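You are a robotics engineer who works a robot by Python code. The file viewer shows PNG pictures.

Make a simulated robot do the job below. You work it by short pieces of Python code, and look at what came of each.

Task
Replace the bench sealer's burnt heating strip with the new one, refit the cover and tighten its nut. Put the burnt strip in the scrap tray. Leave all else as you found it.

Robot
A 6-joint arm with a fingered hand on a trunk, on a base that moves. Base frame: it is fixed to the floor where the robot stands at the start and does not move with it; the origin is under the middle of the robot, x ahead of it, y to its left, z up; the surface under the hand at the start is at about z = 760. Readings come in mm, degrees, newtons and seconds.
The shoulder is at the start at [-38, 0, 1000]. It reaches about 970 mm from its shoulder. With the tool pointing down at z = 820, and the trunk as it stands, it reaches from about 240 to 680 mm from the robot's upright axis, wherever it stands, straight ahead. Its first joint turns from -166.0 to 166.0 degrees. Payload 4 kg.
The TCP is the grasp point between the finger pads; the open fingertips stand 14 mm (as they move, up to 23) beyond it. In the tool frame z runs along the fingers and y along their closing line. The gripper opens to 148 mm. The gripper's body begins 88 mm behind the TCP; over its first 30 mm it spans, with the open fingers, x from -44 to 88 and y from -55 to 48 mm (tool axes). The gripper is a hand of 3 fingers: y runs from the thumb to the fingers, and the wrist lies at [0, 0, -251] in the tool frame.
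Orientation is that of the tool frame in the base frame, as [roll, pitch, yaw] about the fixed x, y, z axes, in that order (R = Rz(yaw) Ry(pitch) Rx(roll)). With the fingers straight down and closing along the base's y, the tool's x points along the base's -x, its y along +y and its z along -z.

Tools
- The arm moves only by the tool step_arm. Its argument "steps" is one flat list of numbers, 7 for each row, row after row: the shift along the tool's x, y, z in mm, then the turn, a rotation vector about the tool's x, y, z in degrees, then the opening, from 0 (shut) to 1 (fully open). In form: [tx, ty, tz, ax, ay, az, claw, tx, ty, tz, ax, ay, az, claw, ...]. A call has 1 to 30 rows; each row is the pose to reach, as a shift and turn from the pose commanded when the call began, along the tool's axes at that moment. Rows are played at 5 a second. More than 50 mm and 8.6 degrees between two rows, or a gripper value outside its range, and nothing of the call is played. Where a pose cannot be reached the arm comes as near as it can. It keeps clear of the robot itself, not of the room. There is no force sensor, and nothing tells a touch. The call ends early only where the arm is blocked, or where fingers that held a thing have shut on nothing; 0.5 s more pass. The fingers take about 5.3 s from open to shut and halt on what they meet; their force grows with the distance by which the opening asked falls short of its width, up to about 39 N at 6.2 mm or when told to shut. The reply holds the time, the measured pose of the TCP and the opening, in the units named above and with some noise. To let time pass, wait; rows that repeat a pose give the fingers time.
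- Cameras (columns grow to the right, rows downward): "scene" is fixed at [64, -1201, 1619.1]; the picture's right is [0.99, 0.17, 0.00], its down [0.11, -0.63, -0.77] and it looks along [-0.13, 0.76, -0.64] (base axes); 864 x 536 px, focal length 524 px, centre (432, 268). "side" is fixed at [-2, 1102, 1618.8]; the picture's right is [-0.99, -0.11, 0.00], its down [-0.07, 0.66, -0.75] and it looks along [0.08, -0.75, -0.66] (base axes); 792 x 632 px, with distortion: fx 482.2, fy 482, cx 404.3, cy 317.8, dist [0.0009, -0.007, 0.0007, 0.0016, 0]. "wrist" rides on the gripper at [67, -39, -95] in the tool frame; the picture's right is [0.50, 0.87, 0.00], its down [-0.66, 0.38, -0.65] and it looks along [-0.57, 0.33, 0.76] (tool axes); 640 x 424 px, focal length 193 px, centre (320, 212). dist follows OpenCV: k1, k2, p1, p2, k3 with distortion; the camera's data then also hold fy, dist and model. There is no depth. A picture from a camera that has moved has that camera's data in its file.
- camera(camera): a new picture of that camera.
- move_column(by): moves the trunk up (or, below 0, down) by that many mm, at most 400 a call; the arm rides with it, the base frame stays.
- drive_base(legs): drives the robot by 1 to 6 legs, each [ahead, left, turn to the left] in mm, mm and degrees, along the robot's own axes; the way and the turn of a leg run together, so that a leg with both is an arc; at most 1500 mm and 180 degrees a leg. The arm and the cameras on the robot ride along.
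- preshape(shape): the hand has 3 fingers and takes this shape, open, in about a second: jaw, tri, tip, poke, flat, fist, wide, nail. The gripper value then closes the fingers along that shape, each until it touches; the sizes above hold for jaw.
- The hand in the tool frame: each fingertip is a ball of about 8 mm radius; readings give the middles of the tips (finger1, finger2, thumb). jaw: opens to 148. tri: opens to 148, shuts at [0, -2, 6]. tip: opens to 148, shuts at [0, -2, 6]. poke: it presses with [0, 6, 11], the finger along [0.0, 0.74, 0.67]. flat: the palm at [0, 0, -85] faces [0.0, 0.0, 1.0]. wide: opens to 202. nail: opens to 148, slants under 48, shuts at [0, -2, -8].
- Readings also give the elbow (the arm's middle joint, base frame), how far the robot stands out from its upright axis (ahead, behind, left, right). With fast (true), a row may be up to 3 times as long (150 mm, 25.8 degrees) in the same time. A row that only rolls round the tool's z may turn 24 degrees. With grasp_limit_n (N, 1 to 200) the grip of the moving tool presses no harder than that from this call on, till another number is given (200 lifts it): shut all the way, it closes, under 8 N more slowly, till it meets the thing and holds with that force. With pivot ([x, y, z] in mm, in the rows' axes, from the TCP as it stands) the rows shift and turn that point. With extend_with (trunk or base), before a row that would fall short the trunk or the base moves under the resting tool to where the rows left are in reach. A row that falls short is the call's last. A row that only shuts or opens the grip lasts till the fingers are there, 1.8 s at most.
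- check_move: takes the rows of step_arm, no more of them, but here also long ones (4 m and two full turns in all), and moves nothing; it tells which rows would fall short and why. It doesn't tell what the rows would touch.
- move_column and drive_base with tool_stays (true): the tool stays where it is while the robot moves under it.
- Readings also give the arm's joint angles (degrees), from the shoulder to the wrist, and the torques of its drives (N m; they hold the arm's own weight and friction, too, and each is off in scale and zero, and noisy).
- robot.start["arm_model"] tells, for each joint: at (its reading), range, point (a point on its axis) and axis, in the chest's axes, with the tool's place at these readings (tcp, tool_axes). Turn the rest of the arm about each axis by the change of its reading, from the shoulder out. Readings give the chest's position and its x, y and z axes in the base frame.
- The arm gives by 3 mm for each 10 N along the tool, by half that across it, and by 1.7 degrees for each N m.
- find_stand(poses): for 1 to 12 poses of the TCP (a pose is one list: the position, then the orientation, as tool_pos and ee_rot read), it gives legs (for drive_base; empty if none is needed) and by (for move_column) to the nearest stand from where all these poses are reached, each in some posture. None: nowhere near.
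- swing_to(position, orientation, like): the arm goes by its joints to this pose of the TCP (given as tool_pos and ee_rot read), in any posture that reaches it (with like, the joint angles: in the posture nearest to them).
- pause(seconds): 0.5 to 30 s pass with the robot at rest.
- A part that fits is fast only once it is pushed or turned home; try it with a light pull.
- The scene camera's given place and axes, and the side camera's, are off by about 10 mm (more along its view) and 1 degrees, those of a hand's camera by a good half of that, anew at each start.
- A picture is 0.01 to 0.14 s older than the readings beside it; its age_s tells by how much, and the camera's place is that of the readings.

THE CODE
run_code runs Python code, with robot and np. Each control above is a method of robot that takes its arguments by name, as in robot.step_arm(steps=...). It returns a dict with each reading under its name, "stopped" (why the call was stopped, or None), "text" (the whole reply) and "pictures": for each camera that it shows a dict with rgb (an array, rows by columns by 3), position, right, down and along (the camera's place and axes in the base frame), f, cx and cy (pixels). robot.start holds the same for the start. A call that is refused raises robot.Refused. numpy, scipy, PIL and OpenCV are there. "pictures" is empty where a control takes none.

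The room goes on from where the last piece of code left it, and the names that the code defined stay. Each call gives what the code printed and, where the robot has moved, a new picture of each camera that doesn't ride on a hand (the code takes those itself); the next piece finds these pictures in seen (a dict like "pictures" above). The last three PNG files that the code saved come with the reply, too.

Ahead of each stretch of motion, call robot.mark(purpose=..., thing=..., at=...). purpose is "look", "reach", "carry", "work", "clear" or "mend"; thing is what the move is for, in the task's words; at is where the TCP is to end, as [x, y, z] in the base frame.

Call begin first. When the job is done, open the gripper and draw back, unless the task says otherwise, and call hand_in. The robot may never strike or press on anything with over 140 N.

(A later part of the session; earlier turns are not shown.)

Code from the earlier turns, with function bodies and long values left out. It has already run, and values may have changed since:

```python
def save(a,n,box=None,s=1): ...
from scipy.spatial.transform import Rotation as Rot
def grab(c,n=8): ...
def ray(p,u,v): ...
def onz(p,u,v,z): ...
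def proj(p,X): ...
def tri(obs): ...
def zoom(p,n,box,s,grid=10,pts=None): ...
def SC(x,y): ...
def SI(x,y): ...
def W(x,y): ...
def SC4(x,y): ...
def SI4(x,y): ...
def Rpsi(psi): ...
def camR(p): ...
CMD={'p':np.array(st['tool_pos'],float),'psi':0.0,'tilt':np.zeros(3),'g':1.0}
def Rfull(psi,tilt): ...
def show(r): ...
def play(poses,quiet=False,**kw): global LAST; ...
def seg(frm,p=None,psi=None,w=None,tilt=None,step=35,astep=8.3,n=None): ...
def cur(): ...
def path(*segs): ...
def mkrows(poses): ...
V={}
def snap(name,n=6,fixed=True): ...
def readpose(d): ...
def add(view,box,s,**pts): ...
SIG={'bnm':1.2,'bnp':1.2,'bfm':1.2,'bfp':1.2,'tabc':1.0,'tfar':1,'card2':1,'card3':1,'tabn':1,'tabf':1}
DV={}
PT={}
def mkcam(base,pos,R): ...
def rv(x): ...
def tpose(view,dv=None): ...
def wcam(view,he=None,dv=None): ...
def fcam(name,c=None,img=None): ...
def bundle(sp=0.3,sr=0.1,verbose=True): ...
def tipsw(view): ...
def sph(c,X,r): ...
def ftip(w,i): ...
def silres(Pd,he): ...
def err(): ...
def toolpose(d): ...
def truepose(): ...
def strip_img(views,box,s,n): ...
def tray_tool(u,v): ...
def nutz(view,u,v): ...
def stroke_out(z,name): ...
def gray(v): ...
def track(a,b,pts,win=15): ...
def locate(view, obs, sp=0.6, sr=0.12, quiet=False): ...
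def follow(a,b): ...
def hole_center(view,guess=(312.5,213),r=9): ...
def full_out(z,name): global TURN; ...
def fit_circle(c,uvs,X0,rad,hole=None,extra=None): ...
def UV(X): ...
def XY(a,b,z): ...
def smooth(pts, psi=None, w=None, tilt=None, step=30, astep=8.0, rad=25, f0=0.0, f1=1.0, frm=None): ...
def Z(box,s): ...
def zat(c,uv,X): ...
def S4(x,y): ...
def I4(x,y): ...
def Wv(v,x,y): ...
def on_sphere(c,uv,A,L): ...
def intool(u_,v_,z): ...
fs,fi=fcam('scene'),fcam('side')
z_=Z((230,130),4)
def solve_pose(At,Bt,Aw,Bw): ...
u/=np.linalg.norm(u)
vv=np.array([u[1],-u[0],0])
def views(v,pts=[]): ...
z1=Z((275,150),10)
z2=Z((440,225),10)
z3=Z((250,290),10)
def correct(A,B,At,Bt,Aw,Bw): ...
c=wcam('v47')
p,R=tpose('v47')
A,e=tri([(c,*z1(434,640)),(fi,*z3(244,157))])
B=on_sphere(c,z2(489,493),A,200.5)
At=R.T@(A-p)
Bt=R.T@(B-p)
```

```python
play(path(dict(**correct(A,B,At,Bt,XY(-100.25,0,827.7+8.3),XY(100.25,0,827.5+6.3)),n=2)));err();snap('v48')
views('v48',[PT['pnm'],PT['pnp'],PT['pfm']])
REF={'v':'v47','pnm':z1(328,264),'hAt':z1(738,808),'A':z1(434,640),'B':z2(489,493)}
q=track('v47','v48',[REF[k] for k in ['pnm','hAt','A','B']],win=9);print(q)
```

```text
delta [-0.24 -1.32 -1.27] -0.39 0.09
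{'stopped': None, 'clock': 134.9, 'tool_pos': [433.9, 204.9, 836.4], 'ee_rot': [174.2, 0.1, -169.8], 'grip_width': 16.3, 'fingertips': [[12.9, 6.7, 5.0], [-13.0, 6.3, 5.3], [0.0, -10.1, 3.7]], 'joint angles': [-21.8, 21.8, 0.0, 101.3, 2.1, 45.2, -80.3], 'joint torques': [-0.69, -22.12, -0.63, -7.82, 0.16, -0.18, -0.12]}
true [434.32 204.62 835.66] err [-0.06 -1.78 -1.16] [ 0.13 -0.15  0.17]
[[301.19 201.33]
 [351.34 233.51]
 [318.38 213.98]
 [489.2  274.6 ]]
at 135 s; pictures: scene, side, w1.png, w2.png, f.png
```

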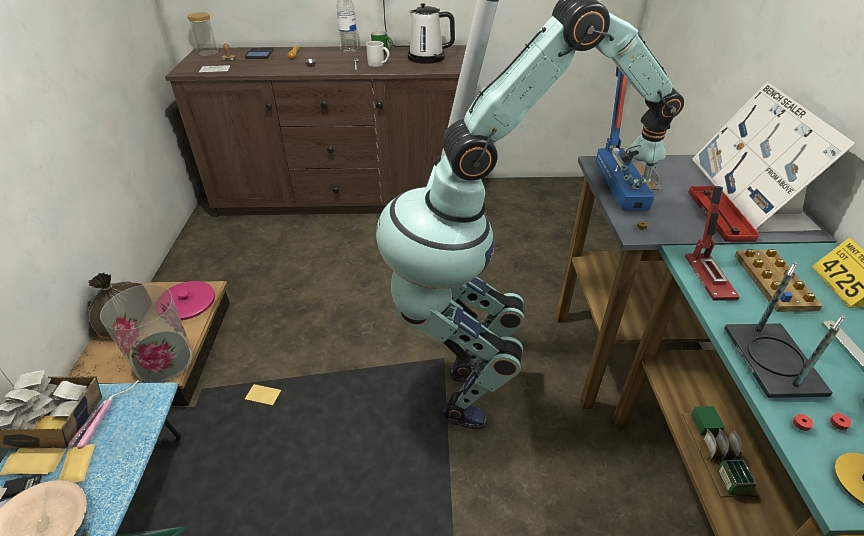

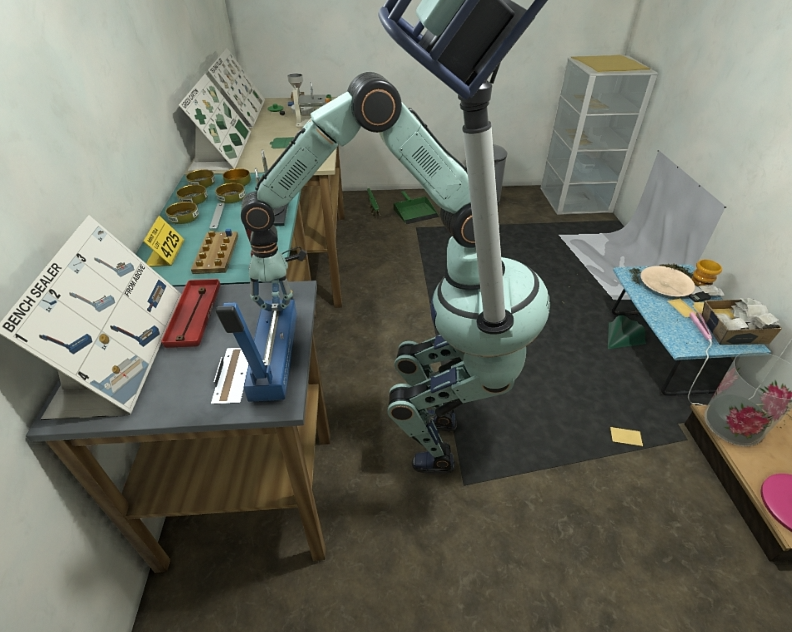

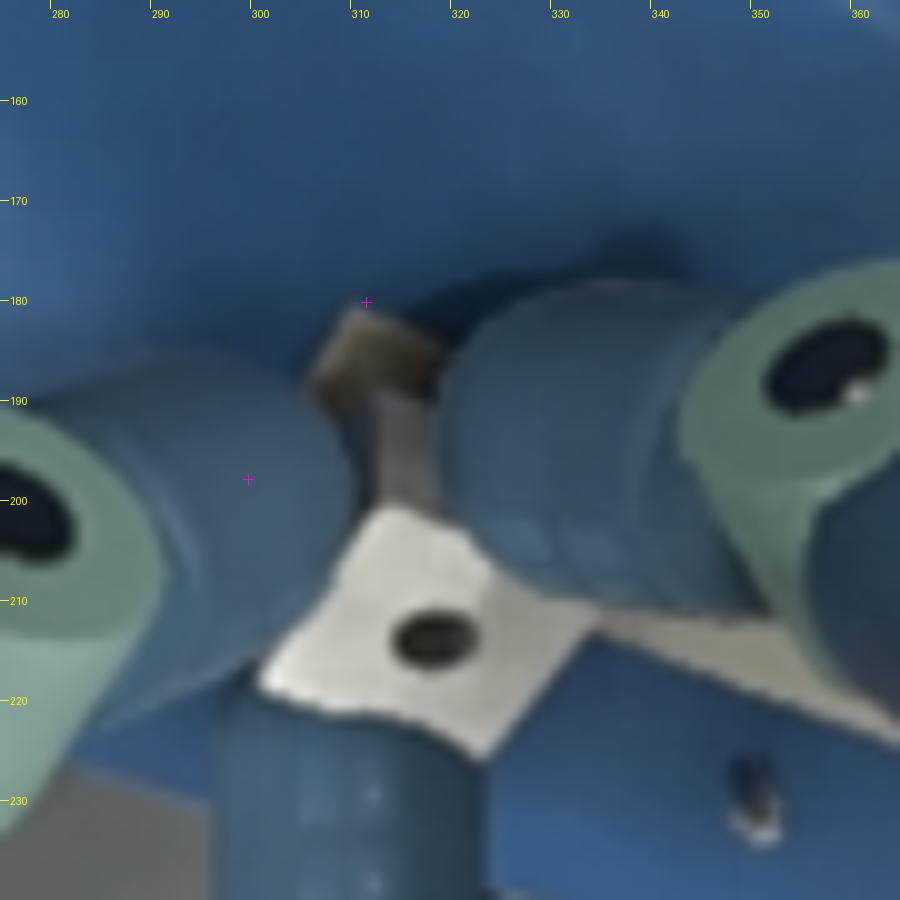

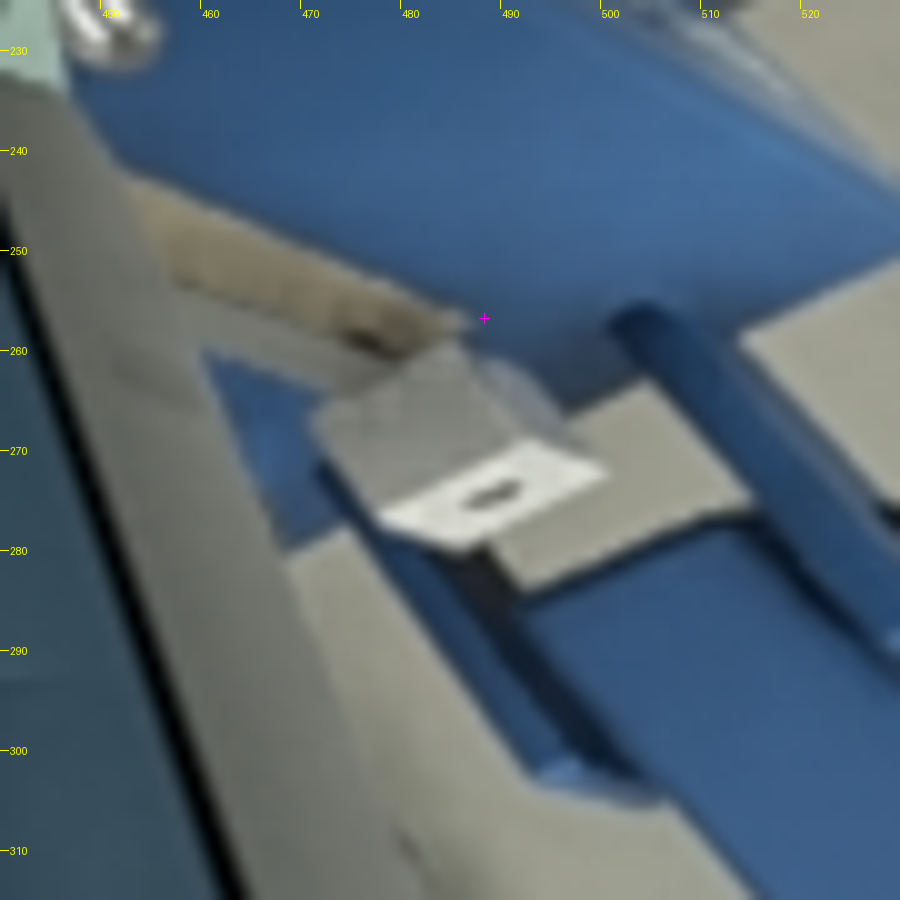

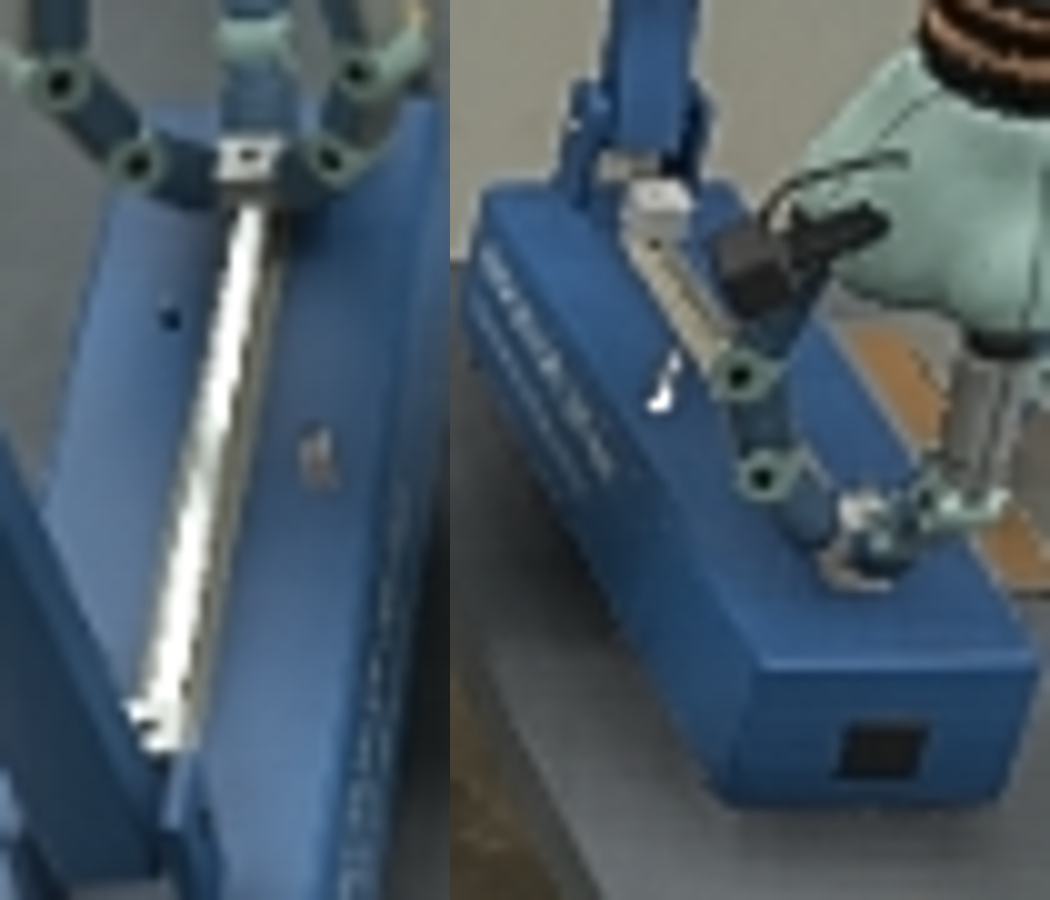

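```python
locate('v48',[('pnm',*z1(355,305)),('pfm',*z2(472,321)),('hAt',*z1(760,832))])
c=wcam('v48');p,R=tpose('v48')
A,e=tri([(c,*z1(434,640)),(fi,*z3(250,155))]);print(e)
B=on_sphere(c,z2(492,496),A,200.5);At=R.T@(A-p);Bt=R.T@(B-p);print(UV(A),UV(B),At,Bt)
for k in V:
    p,R=tpose(k);cm=V[k]['cmd']
    print(k,'*' if k in DV else ' ',(p-cm[0]),Rot.from_matrix(R@Rfull(cm[1],cm[2]).T).as_rotvec(degrees=True),V[k]['r']['joint torques'])
```

```text
v48 dv [-0.66  0.32  0.18  0.01  0.01  0.07] tcp [433.66 204.94 835.84] res {'pnm': [0.1, -0.0], 'pfm': [0.2, -0.1], 'hAt': [0.0, 0.3]}
[0.1, 0.1]
[-101.6    -0.49  835.67] [ 98.89  -1.74 835.45] [-0.24  4.43  0.62] [  3.32 203.85  21.06]
v0 * [-0.7  -0.26 -0.26] [0.01 0.05 0.08] [-0.16, -17.25, -0.26, -9.19, -0.01, -0.16, -0.03]
v1 * [0.59 1.3  0.22] [-0.07  0.24  0.14] [-0.4, -18.11, -0.47, -9.2, 0.17, -0.22, -0.07]
v2 * [ 0.3  -1.65 -0.74] [-0.23  0.09 -0.12] [-1.23, -19.34, -0.16, -9.72, 0.11, -0.05, 0.02]
v3 * [-0.46 -0.54 -0.03] [-0.05 -0.16  0.08] [-1.25, -21.28, 0.12, -9.14, -0.02, -0.1, -0.07]
v4 * [-1.55 -2.18  0.39] [-0.05 -0.12  0.09] [-1.05, -23.41, -0.34, -7.78, 0.01, -0.36, -0.03]
v5 * [-0.58 -1.55 -0.92] [-0.08 -0.16  0.03] [-2.16, -23.21, 0.3, -10.17, 0.5, -0.78, -0.03]
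v6 * [-0.56 -1.01 -1.26] [-0.27 -0.06  0.13] [-2.61, -24.47, -0.15, -12.16, 0.36, -1.62, -0.07]
v7 * [-0.68 -1.   -1.22] [-0.22  0.08  0.29] [-2.66, -24.41, -0.68, -10.77, 0.63, -0.8, 0.0]
v8   [-1.07 -1.07 -1.34] [0.02 0.05 0.11] [-2.82, -23.88, -0.5, -10.7, 0.59, -0.92, -0.05]
v9   [-0.26 -2.25 -2.87] [-0.21  0.14  0.13] [-2.14, -27.62, 0.09, -14.01, 0.51, -1.52, -0.11]
v10   [-0.4   0.26  0.79] [-0.07 -0.01 -0.28] [-1.03, -20.02, -0.22, -8.15, -0.09, -0.5, -0.04]
v11   [-2.22  0.17 -1.14] [0.02 0.21 0.33] [-1.85, -25.3, 0.22, -11.22, 0.36, -1.62, -0.04]
v12   [-0.08  0.24 -0.32] [-0.03  0.08  0.14] [-1.22, -23.47, -0.41, -10.0, -0.09, -0.5, -0.06]
v13   [ 0.3  -0.43  0.19] [-0.03  0.01  0.05] [-1.17, -22.87, -0.14, -8.59, 0.06, -0.09, -0.05]
v14   [ 0.05 -0.21  0.21] [0.04 0.28 0.03] [-1.62, -26.2, -0.14, -10.31, 0.16, -0.37, -0.08]
v15 * [-0.75 -1.1  -2.77] [-0.2  -0.08  0.3 ] [-2.79, -29.58, -0.13, -14.2, 0.5, -1.19, -0.06]
v16 * [-0.03 -0.23 -2.46] [-0.21  0.21  0.07] [-1.38, -28.58, -0.2, -13.09, -0.1, -0.65, -0.03]
v17a * [-1.05 -0.86 -3.4 ] [-0.08  0.21  0.29] [-2.64, -30.69, 0.0, -15.53, 0.49, -1.77, -0.01]
v18 * [ 0.26 -0.61 -3.1 ] [-0.13  0.16  0.3 ] [-2.76, -28.02, -0.43, -11.14, 0.59, 0.42, -0.07]
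v19a * [-1.08 -0.75 -3.66] [-0.04  0.14 -0.08] [-1.82, -30.37, -0.03, -14.38, 0.23, -0.57, -0.05]
v20 * [ 0.12 -0.24 -3.28] [-0.22  0.1   0.18] [-1.71, -28.58, 0.02, -10.83, 0.41, 0.09, -0.02]
v21 * [ 2.07 -2.33 -0.33] [-0.25 -0.19  0.3 ] [-4.46, -22.95, 0.08, -8.13, 1.96, -0.41, -0.05]
v21b   [ 1.47 -1.96  0.3 ] [-0.28 -0.17  0.24] [-4.46, -22.95, 0.08, -8.13, 1.96, -0.41, -0.05]
v22 * [ 0.01 -0.51 -0.77] [-0.14 -0.07 -0.04] [-1.67, -22.45, 0.04, -8.09, 0.29, 0.03, -0.02]
v23   [ 0.5  -0.51 -0.41] [-0.15 -0.11 -0.11] [-1.31, -21.73, -0.23, -9.54, 0.01, -0.1, -0.11]
v24 * [-0.39 -0.69  1.17] [ 0.08 -0.33  0.25] [-0.44, -19.89, -0.25, -5.39, 0.04, -0.17, -0.1]
v25 * [ 0.24 -0.41 -0.3 ] [ 0.05 -0.23  0.2 ] [-0.18, -21.49, -0.08, -7.67, 0.03, 0.03, -0.06]
v26   [-0.63 -1.88  0.04] [-0.06  0.21 -0.02] [-1.15, -25.04, -0.4, -8.58, 0.19, -0.22, -0.08]
v27   [-0.74 -0.92 -0.4 ] [-0.05  0.19  0.09] [-1.21, -25.42, -0.14, -8.49, 0.0, -0.22, -0.05]
v28   [-0.9  -0.94 -0.3 ] [-0.04  0.18  0.1 ] [-1.12, -25.34, -0.01, -9.45, 0.13, -0.09, -0.1]
v29   [-0.5  -0.94 -1.04] [-0.06  0.1   0.05] [-1.17, -27.11, -0.07, -9.64, -0.01, -0.12, -0.07]
v30   [-0.47 -0.97 -2.01] [-0.03  0.09  0.07] [-1.12, -25.82, 0.02, -8.74, 0.13, -0.11, -0.09]
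v31 * [ 0.27  0.   -0.17] [0.   0.2  0.13] [-1.94, -30.86, -0.37, -9.98, 0.18, 0.02, -0.12]
v32   [ 0.2  -1.19 -1.02] [0.01 0.12 0.11] [-2.09, -30.15, -0.69, -9.79, 0.13, -0.02, -0.06]
v33   [-1.28  0.4  -0.99] [0.02 0.13 0.01] [-1.86, -22.79, -0.15, -9.77, 0.06, -0.07, 0.0]
v34 * [-0.86 -0.84 -0.7 ] [0.17 0.27 0.4 ] [-0.55, -22.66, -0.14, -8.5, 0.01, -0.06, 0.0]
v35 * [-0.22 -1.44  2.48] [0.09 0.03 0.1 ] [-1.28, -18.32, 0.2, -6.22, 0.49, -0.13, -0.02]
v36   [-0.61 -0.81 -1.75] [0.13 0.15 0.09] [-1.04, -22.29, 0.19, -7.79, 0.07, -0.12, -0.09]
v37 * [-0.7  -0.84 -0.04] [0.17 0.19 0.07] [-0.58, -22.12, -0.04, -8.88, 0.1, -0.05, -0.03]
v38   [-0.9   1.56 -0.79] [-0.23 -0.2  -0.18] [-0.49, -32.87, -0.51, -10.06, 0.06, -0.52, -0.03]
v39   [-0.2  -0.09 -0.17] [-0.22 -0.18 -0.21] [-0.03, -33.04, -0.48, -9.73, 0.05, -0.51, -0.07]
v40   [-0.72  0.82  0.14] [-0.22 -0.29 -0.25] [-0.3, -30.99, 0.06, -10.21, 0.05, -0.2, -0.03]
v41 * [-0.62  0.9  -0.24] [ 0.08  0.15 -0.2 ] [-0.41, -26.13, -0.51, -8.91, -0.01, 0.08, -0.06]
v42 * [-0.26  0.03  1.02] [ 0.12  0.14 -0.13] [-0.28, -26.43, -0.39, -8.46, 0.0, -0.18, -0.09]
v43   [-0.58 -0.1   0.52] [ 0.13  0.19 -0.23] [-0.6, -26.77, -0.61, -8.37, 0.09, -0.1, -0.06]
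v44   [-1.03  1.7   0.52] [ 0.09  0.13 -0.09] [-0.14, -25.45, -0.44, -9.11, 0.1, -0.06, 0.03]
v45 * [-0.53  0.32  0.06] [0.19 0.07 0.08] [-0.12, -24.96, -0.32, -9.03, 0.2, -0.1, -0.04]
v46 * [-0.71 -1.25 -0.84] [-0.14  0.36  0.08] [-1.19, -22.02, 0.06, -8.17, 0.24, -0.31, 0.01]
v47 * [-0.41  0.04 -0.71] [-0.31 -0.08 -0.08] [-0.83, -21.53, -0.19, -8.7, 0.11, -0.18, -0.09]
v48 * [-0.72 -1.46 -0.97] [ 0.15 -0.14  0.24] [-0.69, -22.12, -0.63, -7.82, 0.16, -0.18, -0.12]
at 135 s; pictures: none, as the robot has not moved
```

```python
p1=CMD['p']+0.75*u+0.4*vv
play(path(dict(p=p1+[0,0,-0.5],psi=CMD['psi']-0.28,tilt=CMD['tilt']-0.2*vv,n=1),dict(p=p1+[0,0,-4.5],tilt=CMD['tilt']-0.6*vv,n=4)));err();snap('v49')
views('v49',[PT['pnm'],PT['pnp'],PT['pfm'],PT['oldA'],PT['oldB']])
```

```text
{'stopped': None, 'clock': 136.1, 'tool_pos': [434.6, 207.4, 832.3], 'ee_rot': [174.7, 0.2, -170.3], 'grip_width': 14.8, 'fingertips': [[12.9, 6.7, 5.0], [-13.0, 6.3, 5.3], [0.0, -10.2, 3.5]], 'joint angles': [-22.3, 22.3, 0.0, 101.1, 1.2, 44.9, -78.7], 'joint torques': [-1.03, -22.91, -0.23, -7.71, 0.15, -0.36, -0.05]}
true [434.42 206.99 832.21] err [-0.21 -0.23 -0.11] [ 0.23 -0.16  0.03]
at 136 s; pictures: scene, side, w1.png, w2.png, f.png
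```

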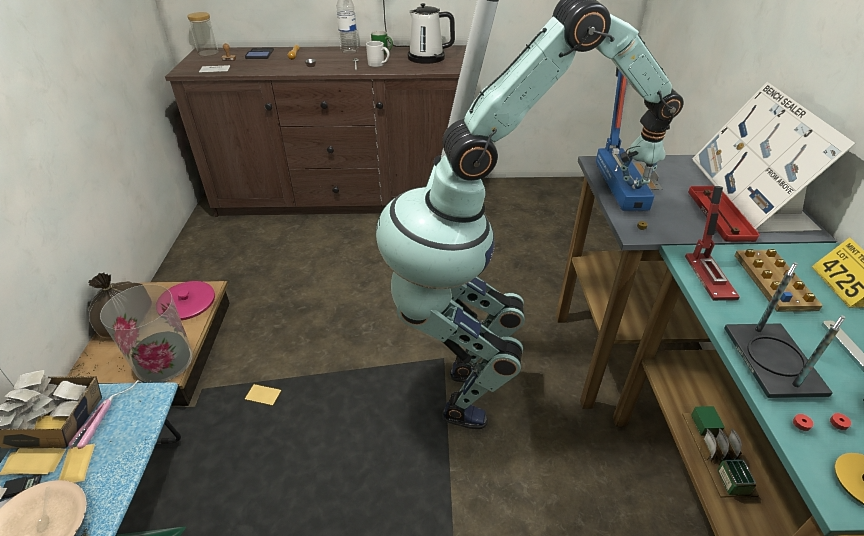

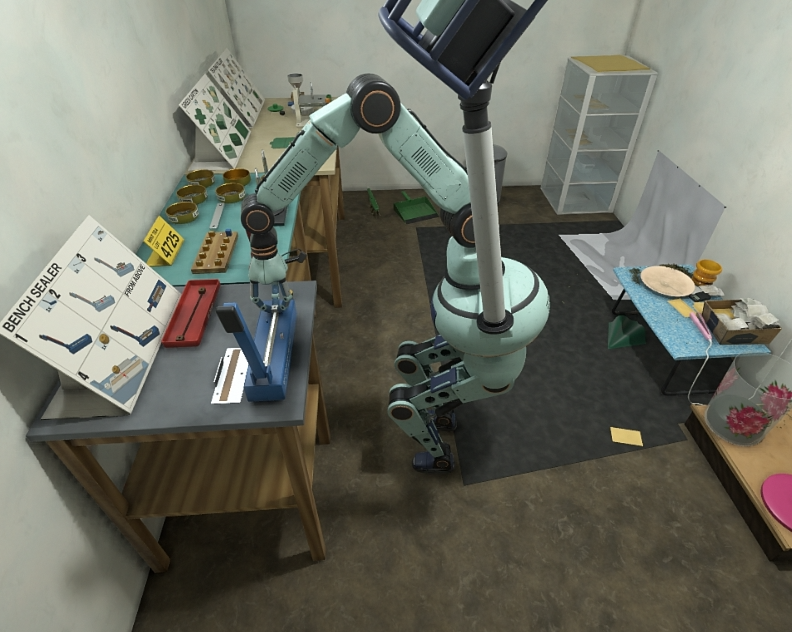

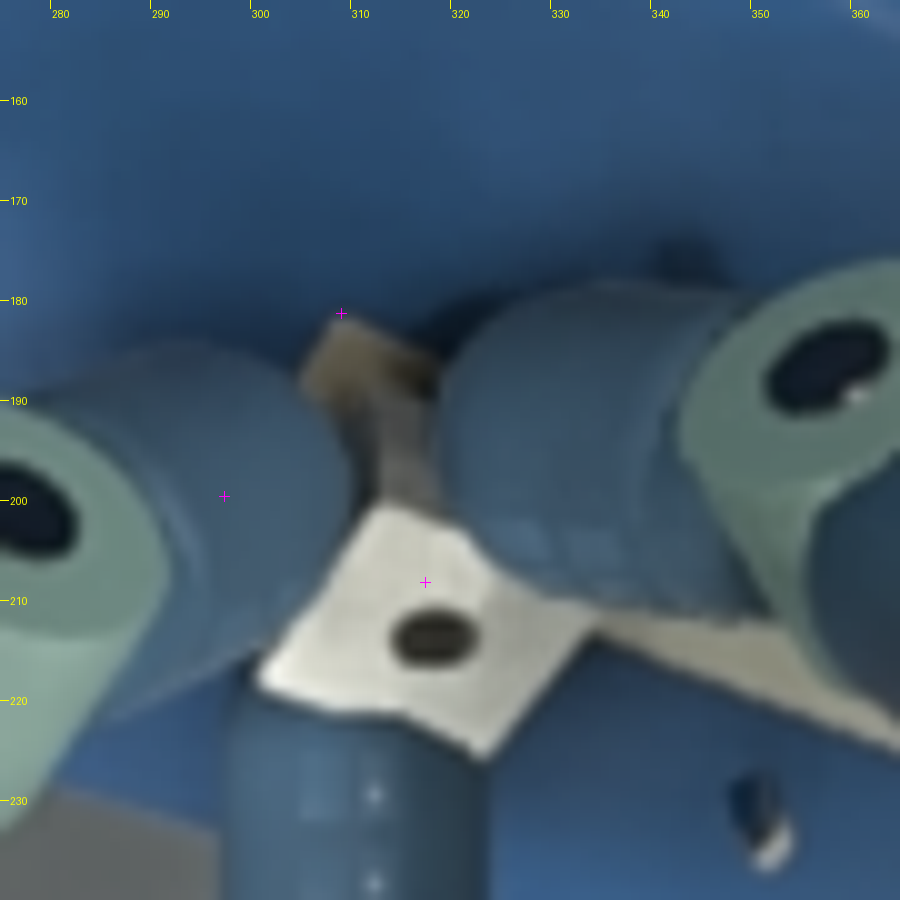

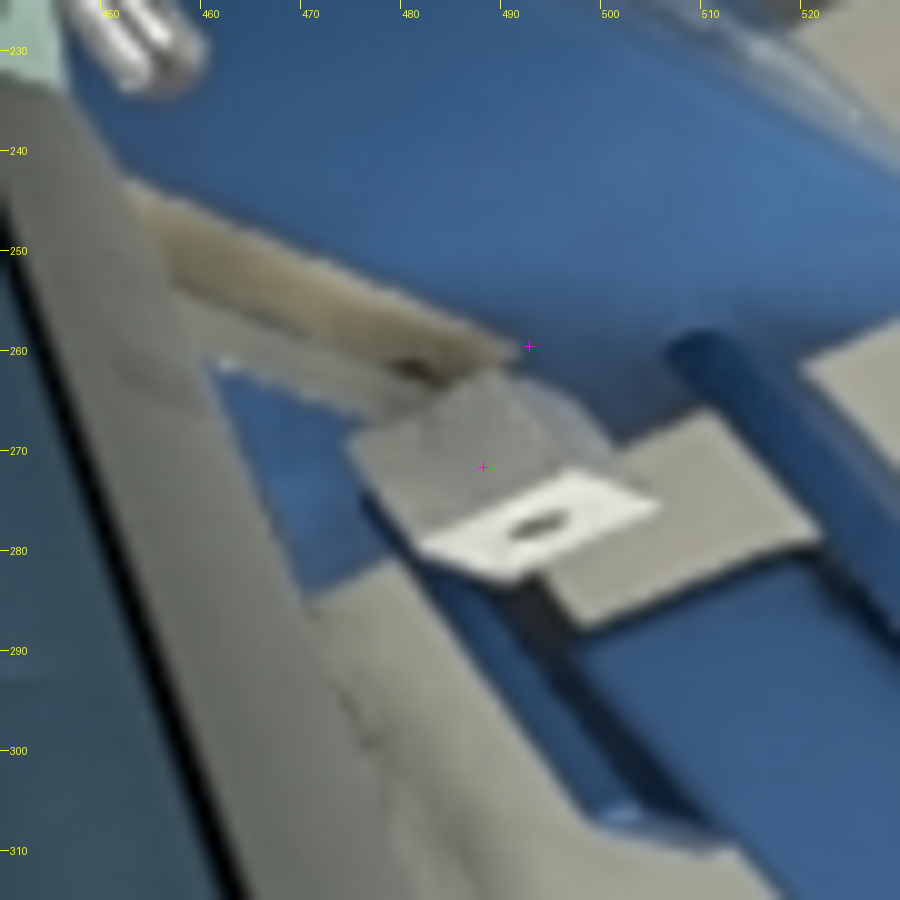

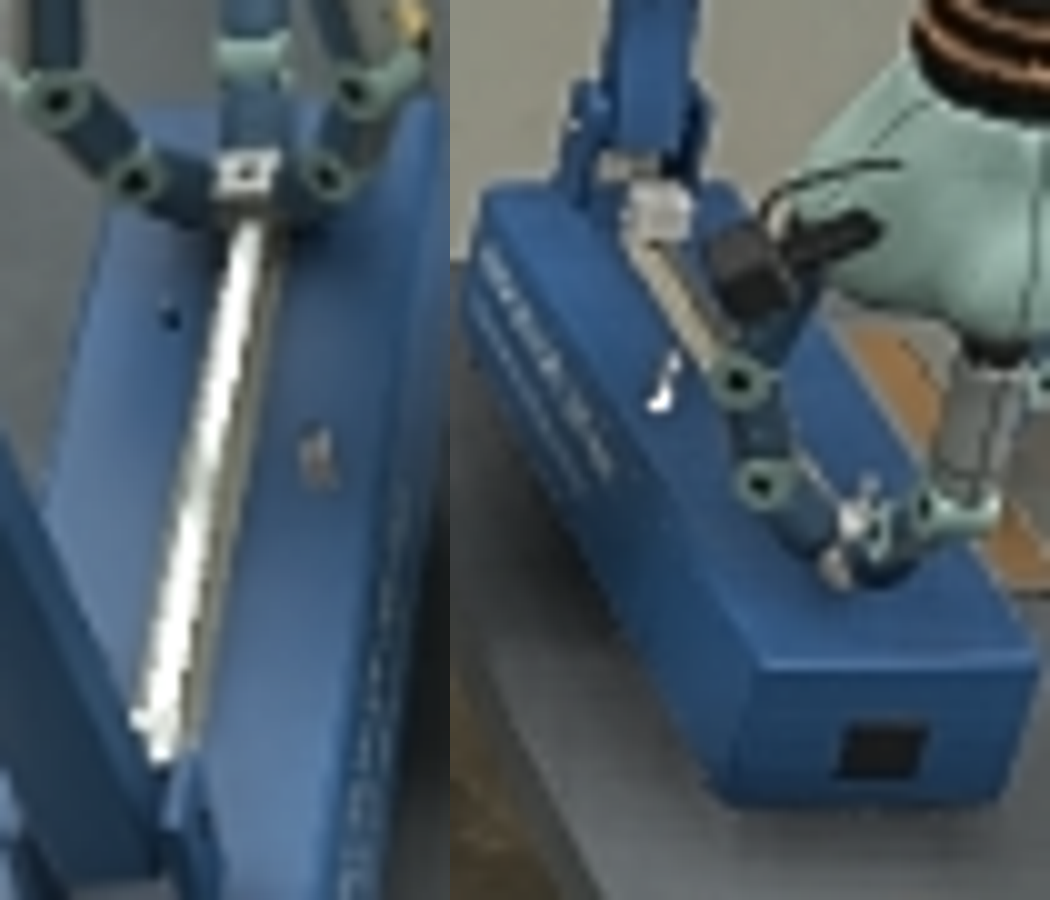

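```python
locate('v49',[('pnm',*z1(342,314)),('pfm',*z2(523,353)),('hAt',*z1(770,855))])
c=wcam('v49');p,R=tpose('v49')
A,e=tri([(c,*z1(434,638)),(fi,*z3(247,172))]);print(e)
B=on_sphere(c,z2(538,526),A,200.5);At=R.T@(A-p);Bt=R.T@(B-p);print(UV(A),UV(B),At,Bt)
zoom(wcam('v45'),'w1.png',(460,150,510,210),16,10)
zoom(wcam('v46'),'w2.png',(450,235,490,270),20,10)
print(np.linalg.norm(PT['newA']-PT['newB']))
```

```text
v49 dv [-0.11 -0.1   0.09 -0.03 -0.    0.12] tcp [434.31 206.89 832.3 ] res {'pnm': [-0.0, 0.1], 'pfm': [0.2, -0.3], 'hAt': [-0.6, 0.4]}
[0.1, 0.1]
[-99.69   0.72 831.7 ] [100.79  -1.04 834.  ] [-0.41  4.52  1.02] [  4.95 204.31  17.01]
200.03114616591057
at 136 s; pictures: w1.png, w2.png
```

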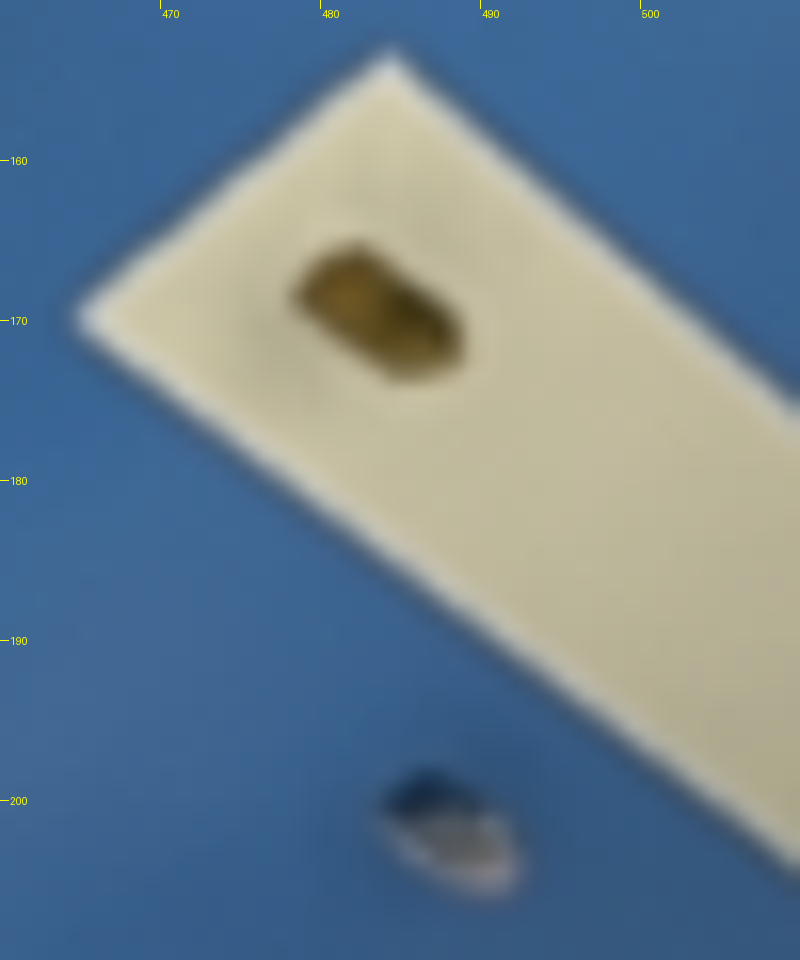

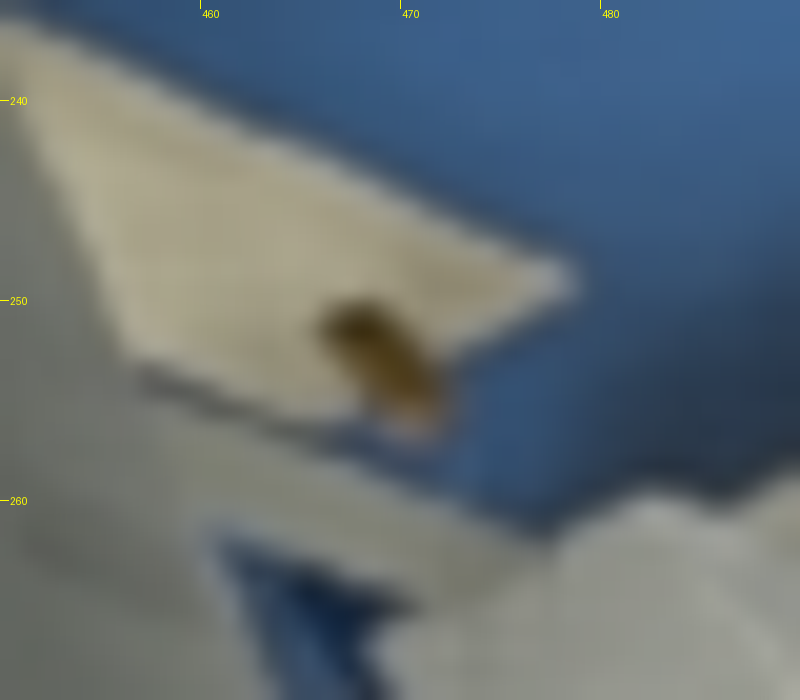

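```python
robot.mark(purpose='work',thing='new strip',at=XY(-104.5,0,829).tolist())
play(path(dict(p=CMD['p']-0.4*u-0.4*vv,psi=CMD['psi']-0.7,n=5)));err();snap('v50')
views('v50',[PT['pnm'],PT['pnp'],PT['pfm'],PT['oldA'],PT['oldB']])
```

```text
{'stopped': None, 'clock': 137.2, 'tool_pos': [434.1, 207.4, 831.9], 'ee_rot': [174.8, 0.1, -170.7], 'grip_width': 16.0, 'fingertips': [[12.9, 6.7, 5.0], [-13.0, 6.3, 5.3], [-0.2, -9.5, 3.3]], 'joint angles': [-22.3, 22.3, 0.0, 101.2, 1.1, 44.7, -78.2], 'joint torques': [-0.89, -21.73, -0.19, -7.96, 0.17, -0.31, -0.04]}
true [434.02 207.42 831.73] err [-0.3   0.67 -0.58] [ 0.18 -0.21  0.26]
at 137 s; pictures: scene, side, w1.png, w2.png, f.png
```

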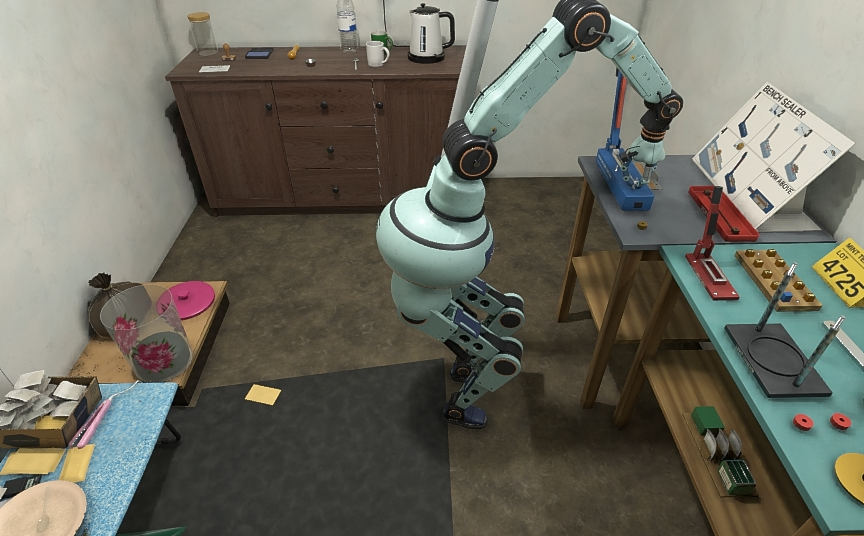

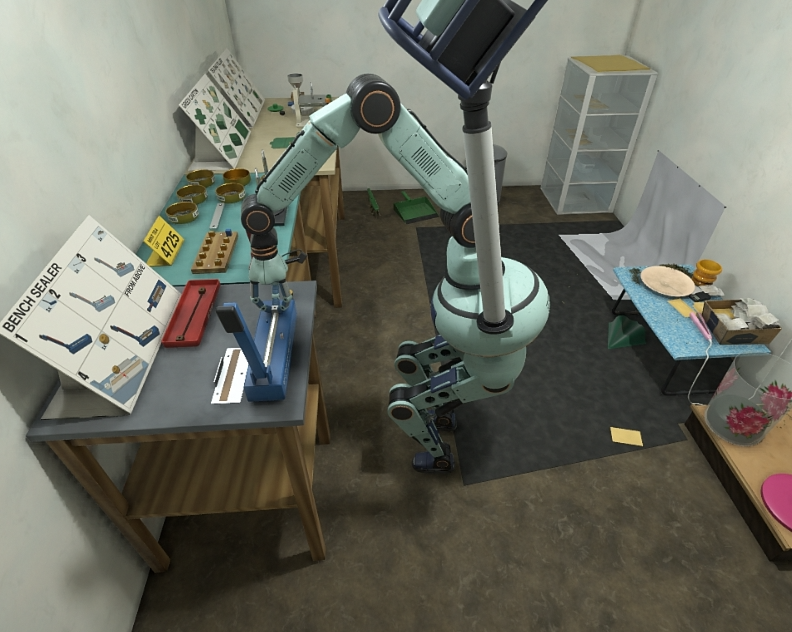

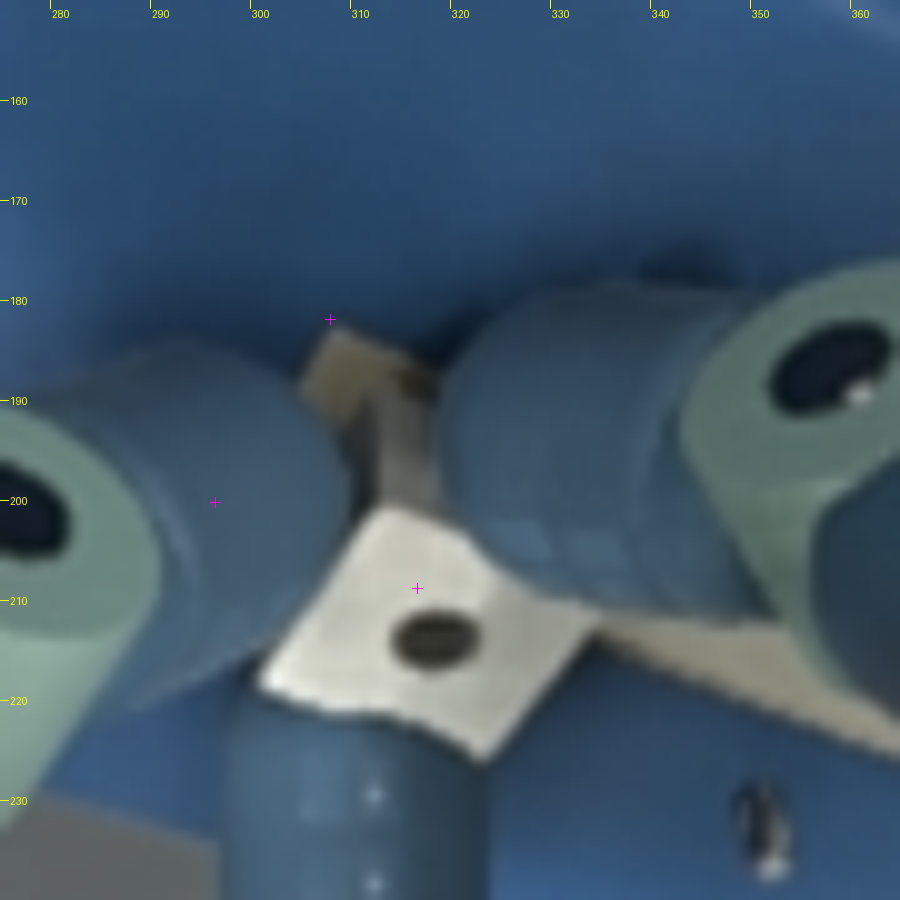

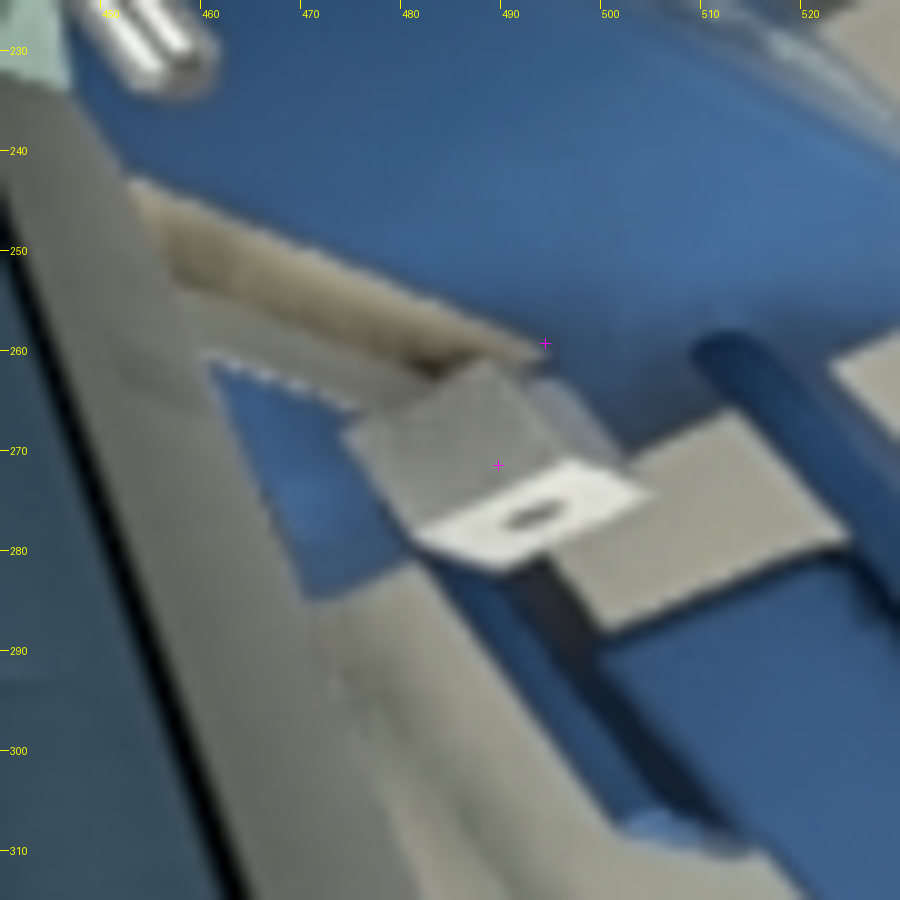

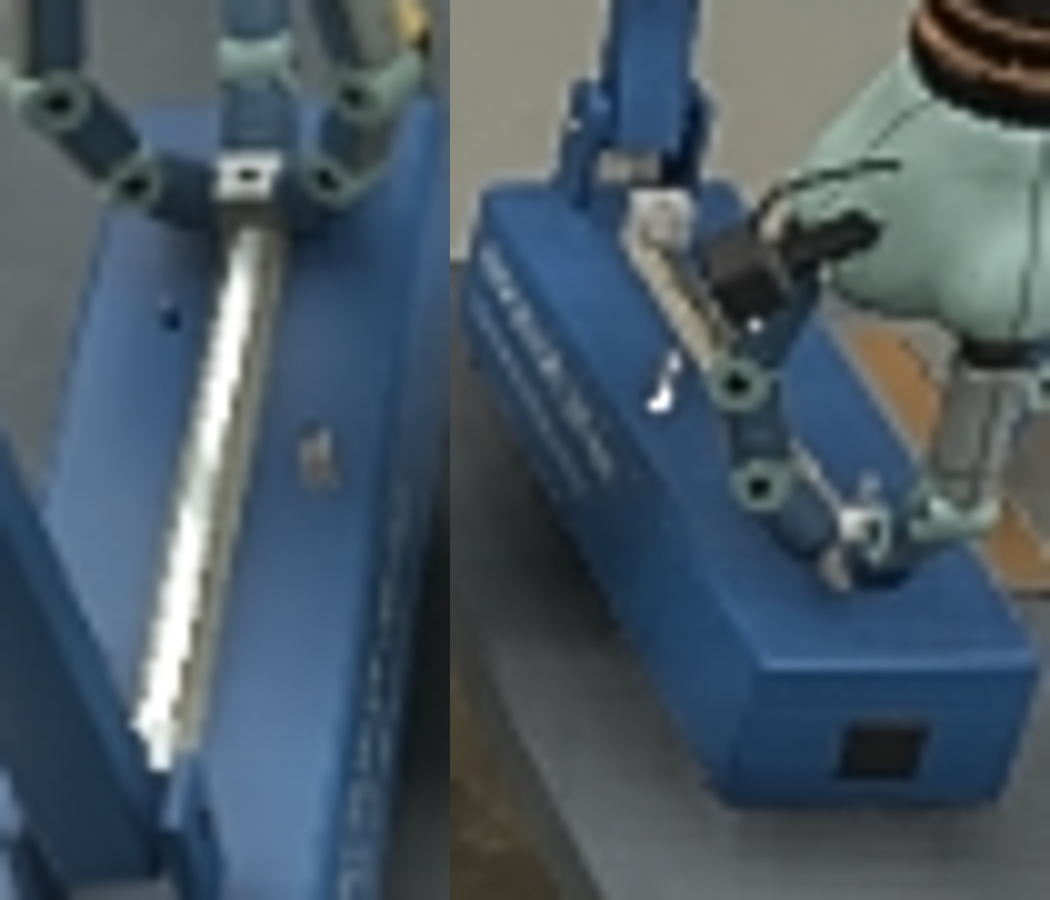

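```python
locate('v50',[('pnm',*z1(335,324)),('pfm',*z2(552,354)),('hAt',*z1(772,865))])
c=wcam('v50');p,R=tpose('v50')
A,e=tri([(c,*z1(435,640)),(fi,*z3(247,176))]);print(e)
B=on_sphere(c,z2(533,516),A,200.5);At=R.T@(A-p);Bt=R.T@(B-p);print(UV(A),UV(B),At,Bt)
```

```text
v50 dv [ 0.1  -0.22 -0.46 -0.09 -0.02  0.02] tcp [434.12 207.2  831.27] res {'pnm': [0.0, 0.0], 'pfm': [-0.0, -0.3], 'hAt': [-0.4, 0.3]}
[0.1, 0.1]
[-99.24   0.78 830.71] [101.25   0.65 831.56] [-0.56  4.64  0.98] [  5.13 204.34  18.03]
at 137 s; pictures: none, as the robot has not moved
```

```python
play(path(dict(p=CMD['p']-0.5*u-0.4*vv+[0,0,-3.6],tilt=CMD['tilt']-0.7*vv,n=4)));err();snap('v51')
views('v51',[PT['pnm'],PT['pnp'],PT['pfm'],PT['oldA'],PT['oldB']])
```

```text
{'stopped': None, 'clock': 138.2, 'tool_pos': [434.1, 205.6, 829.6], 'ee_rot': [175.3, 0.1, -171.2], 'grip_width': 16.1, 'fingertips': [[12.9, 6.7, 5.0], [-13.0, 6.3, 5.3], [-0.2, -9.5, 3.3]], 'joint angles': [-22.4, 22.4, 0.0, 101.4, 0.3, 44.5, -77.1], 'joint torques': [-0.54, -20.49, -0.07, -7.44, 0.07, -0.02, -0.01]}
true [434.3  205.   830.18] err [ 0.29 -1.18  1.46] [ 0.35 -0.18 -0.21]
at 138 s; pictures: scene, side, w1.png, w2.png, f.png
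```

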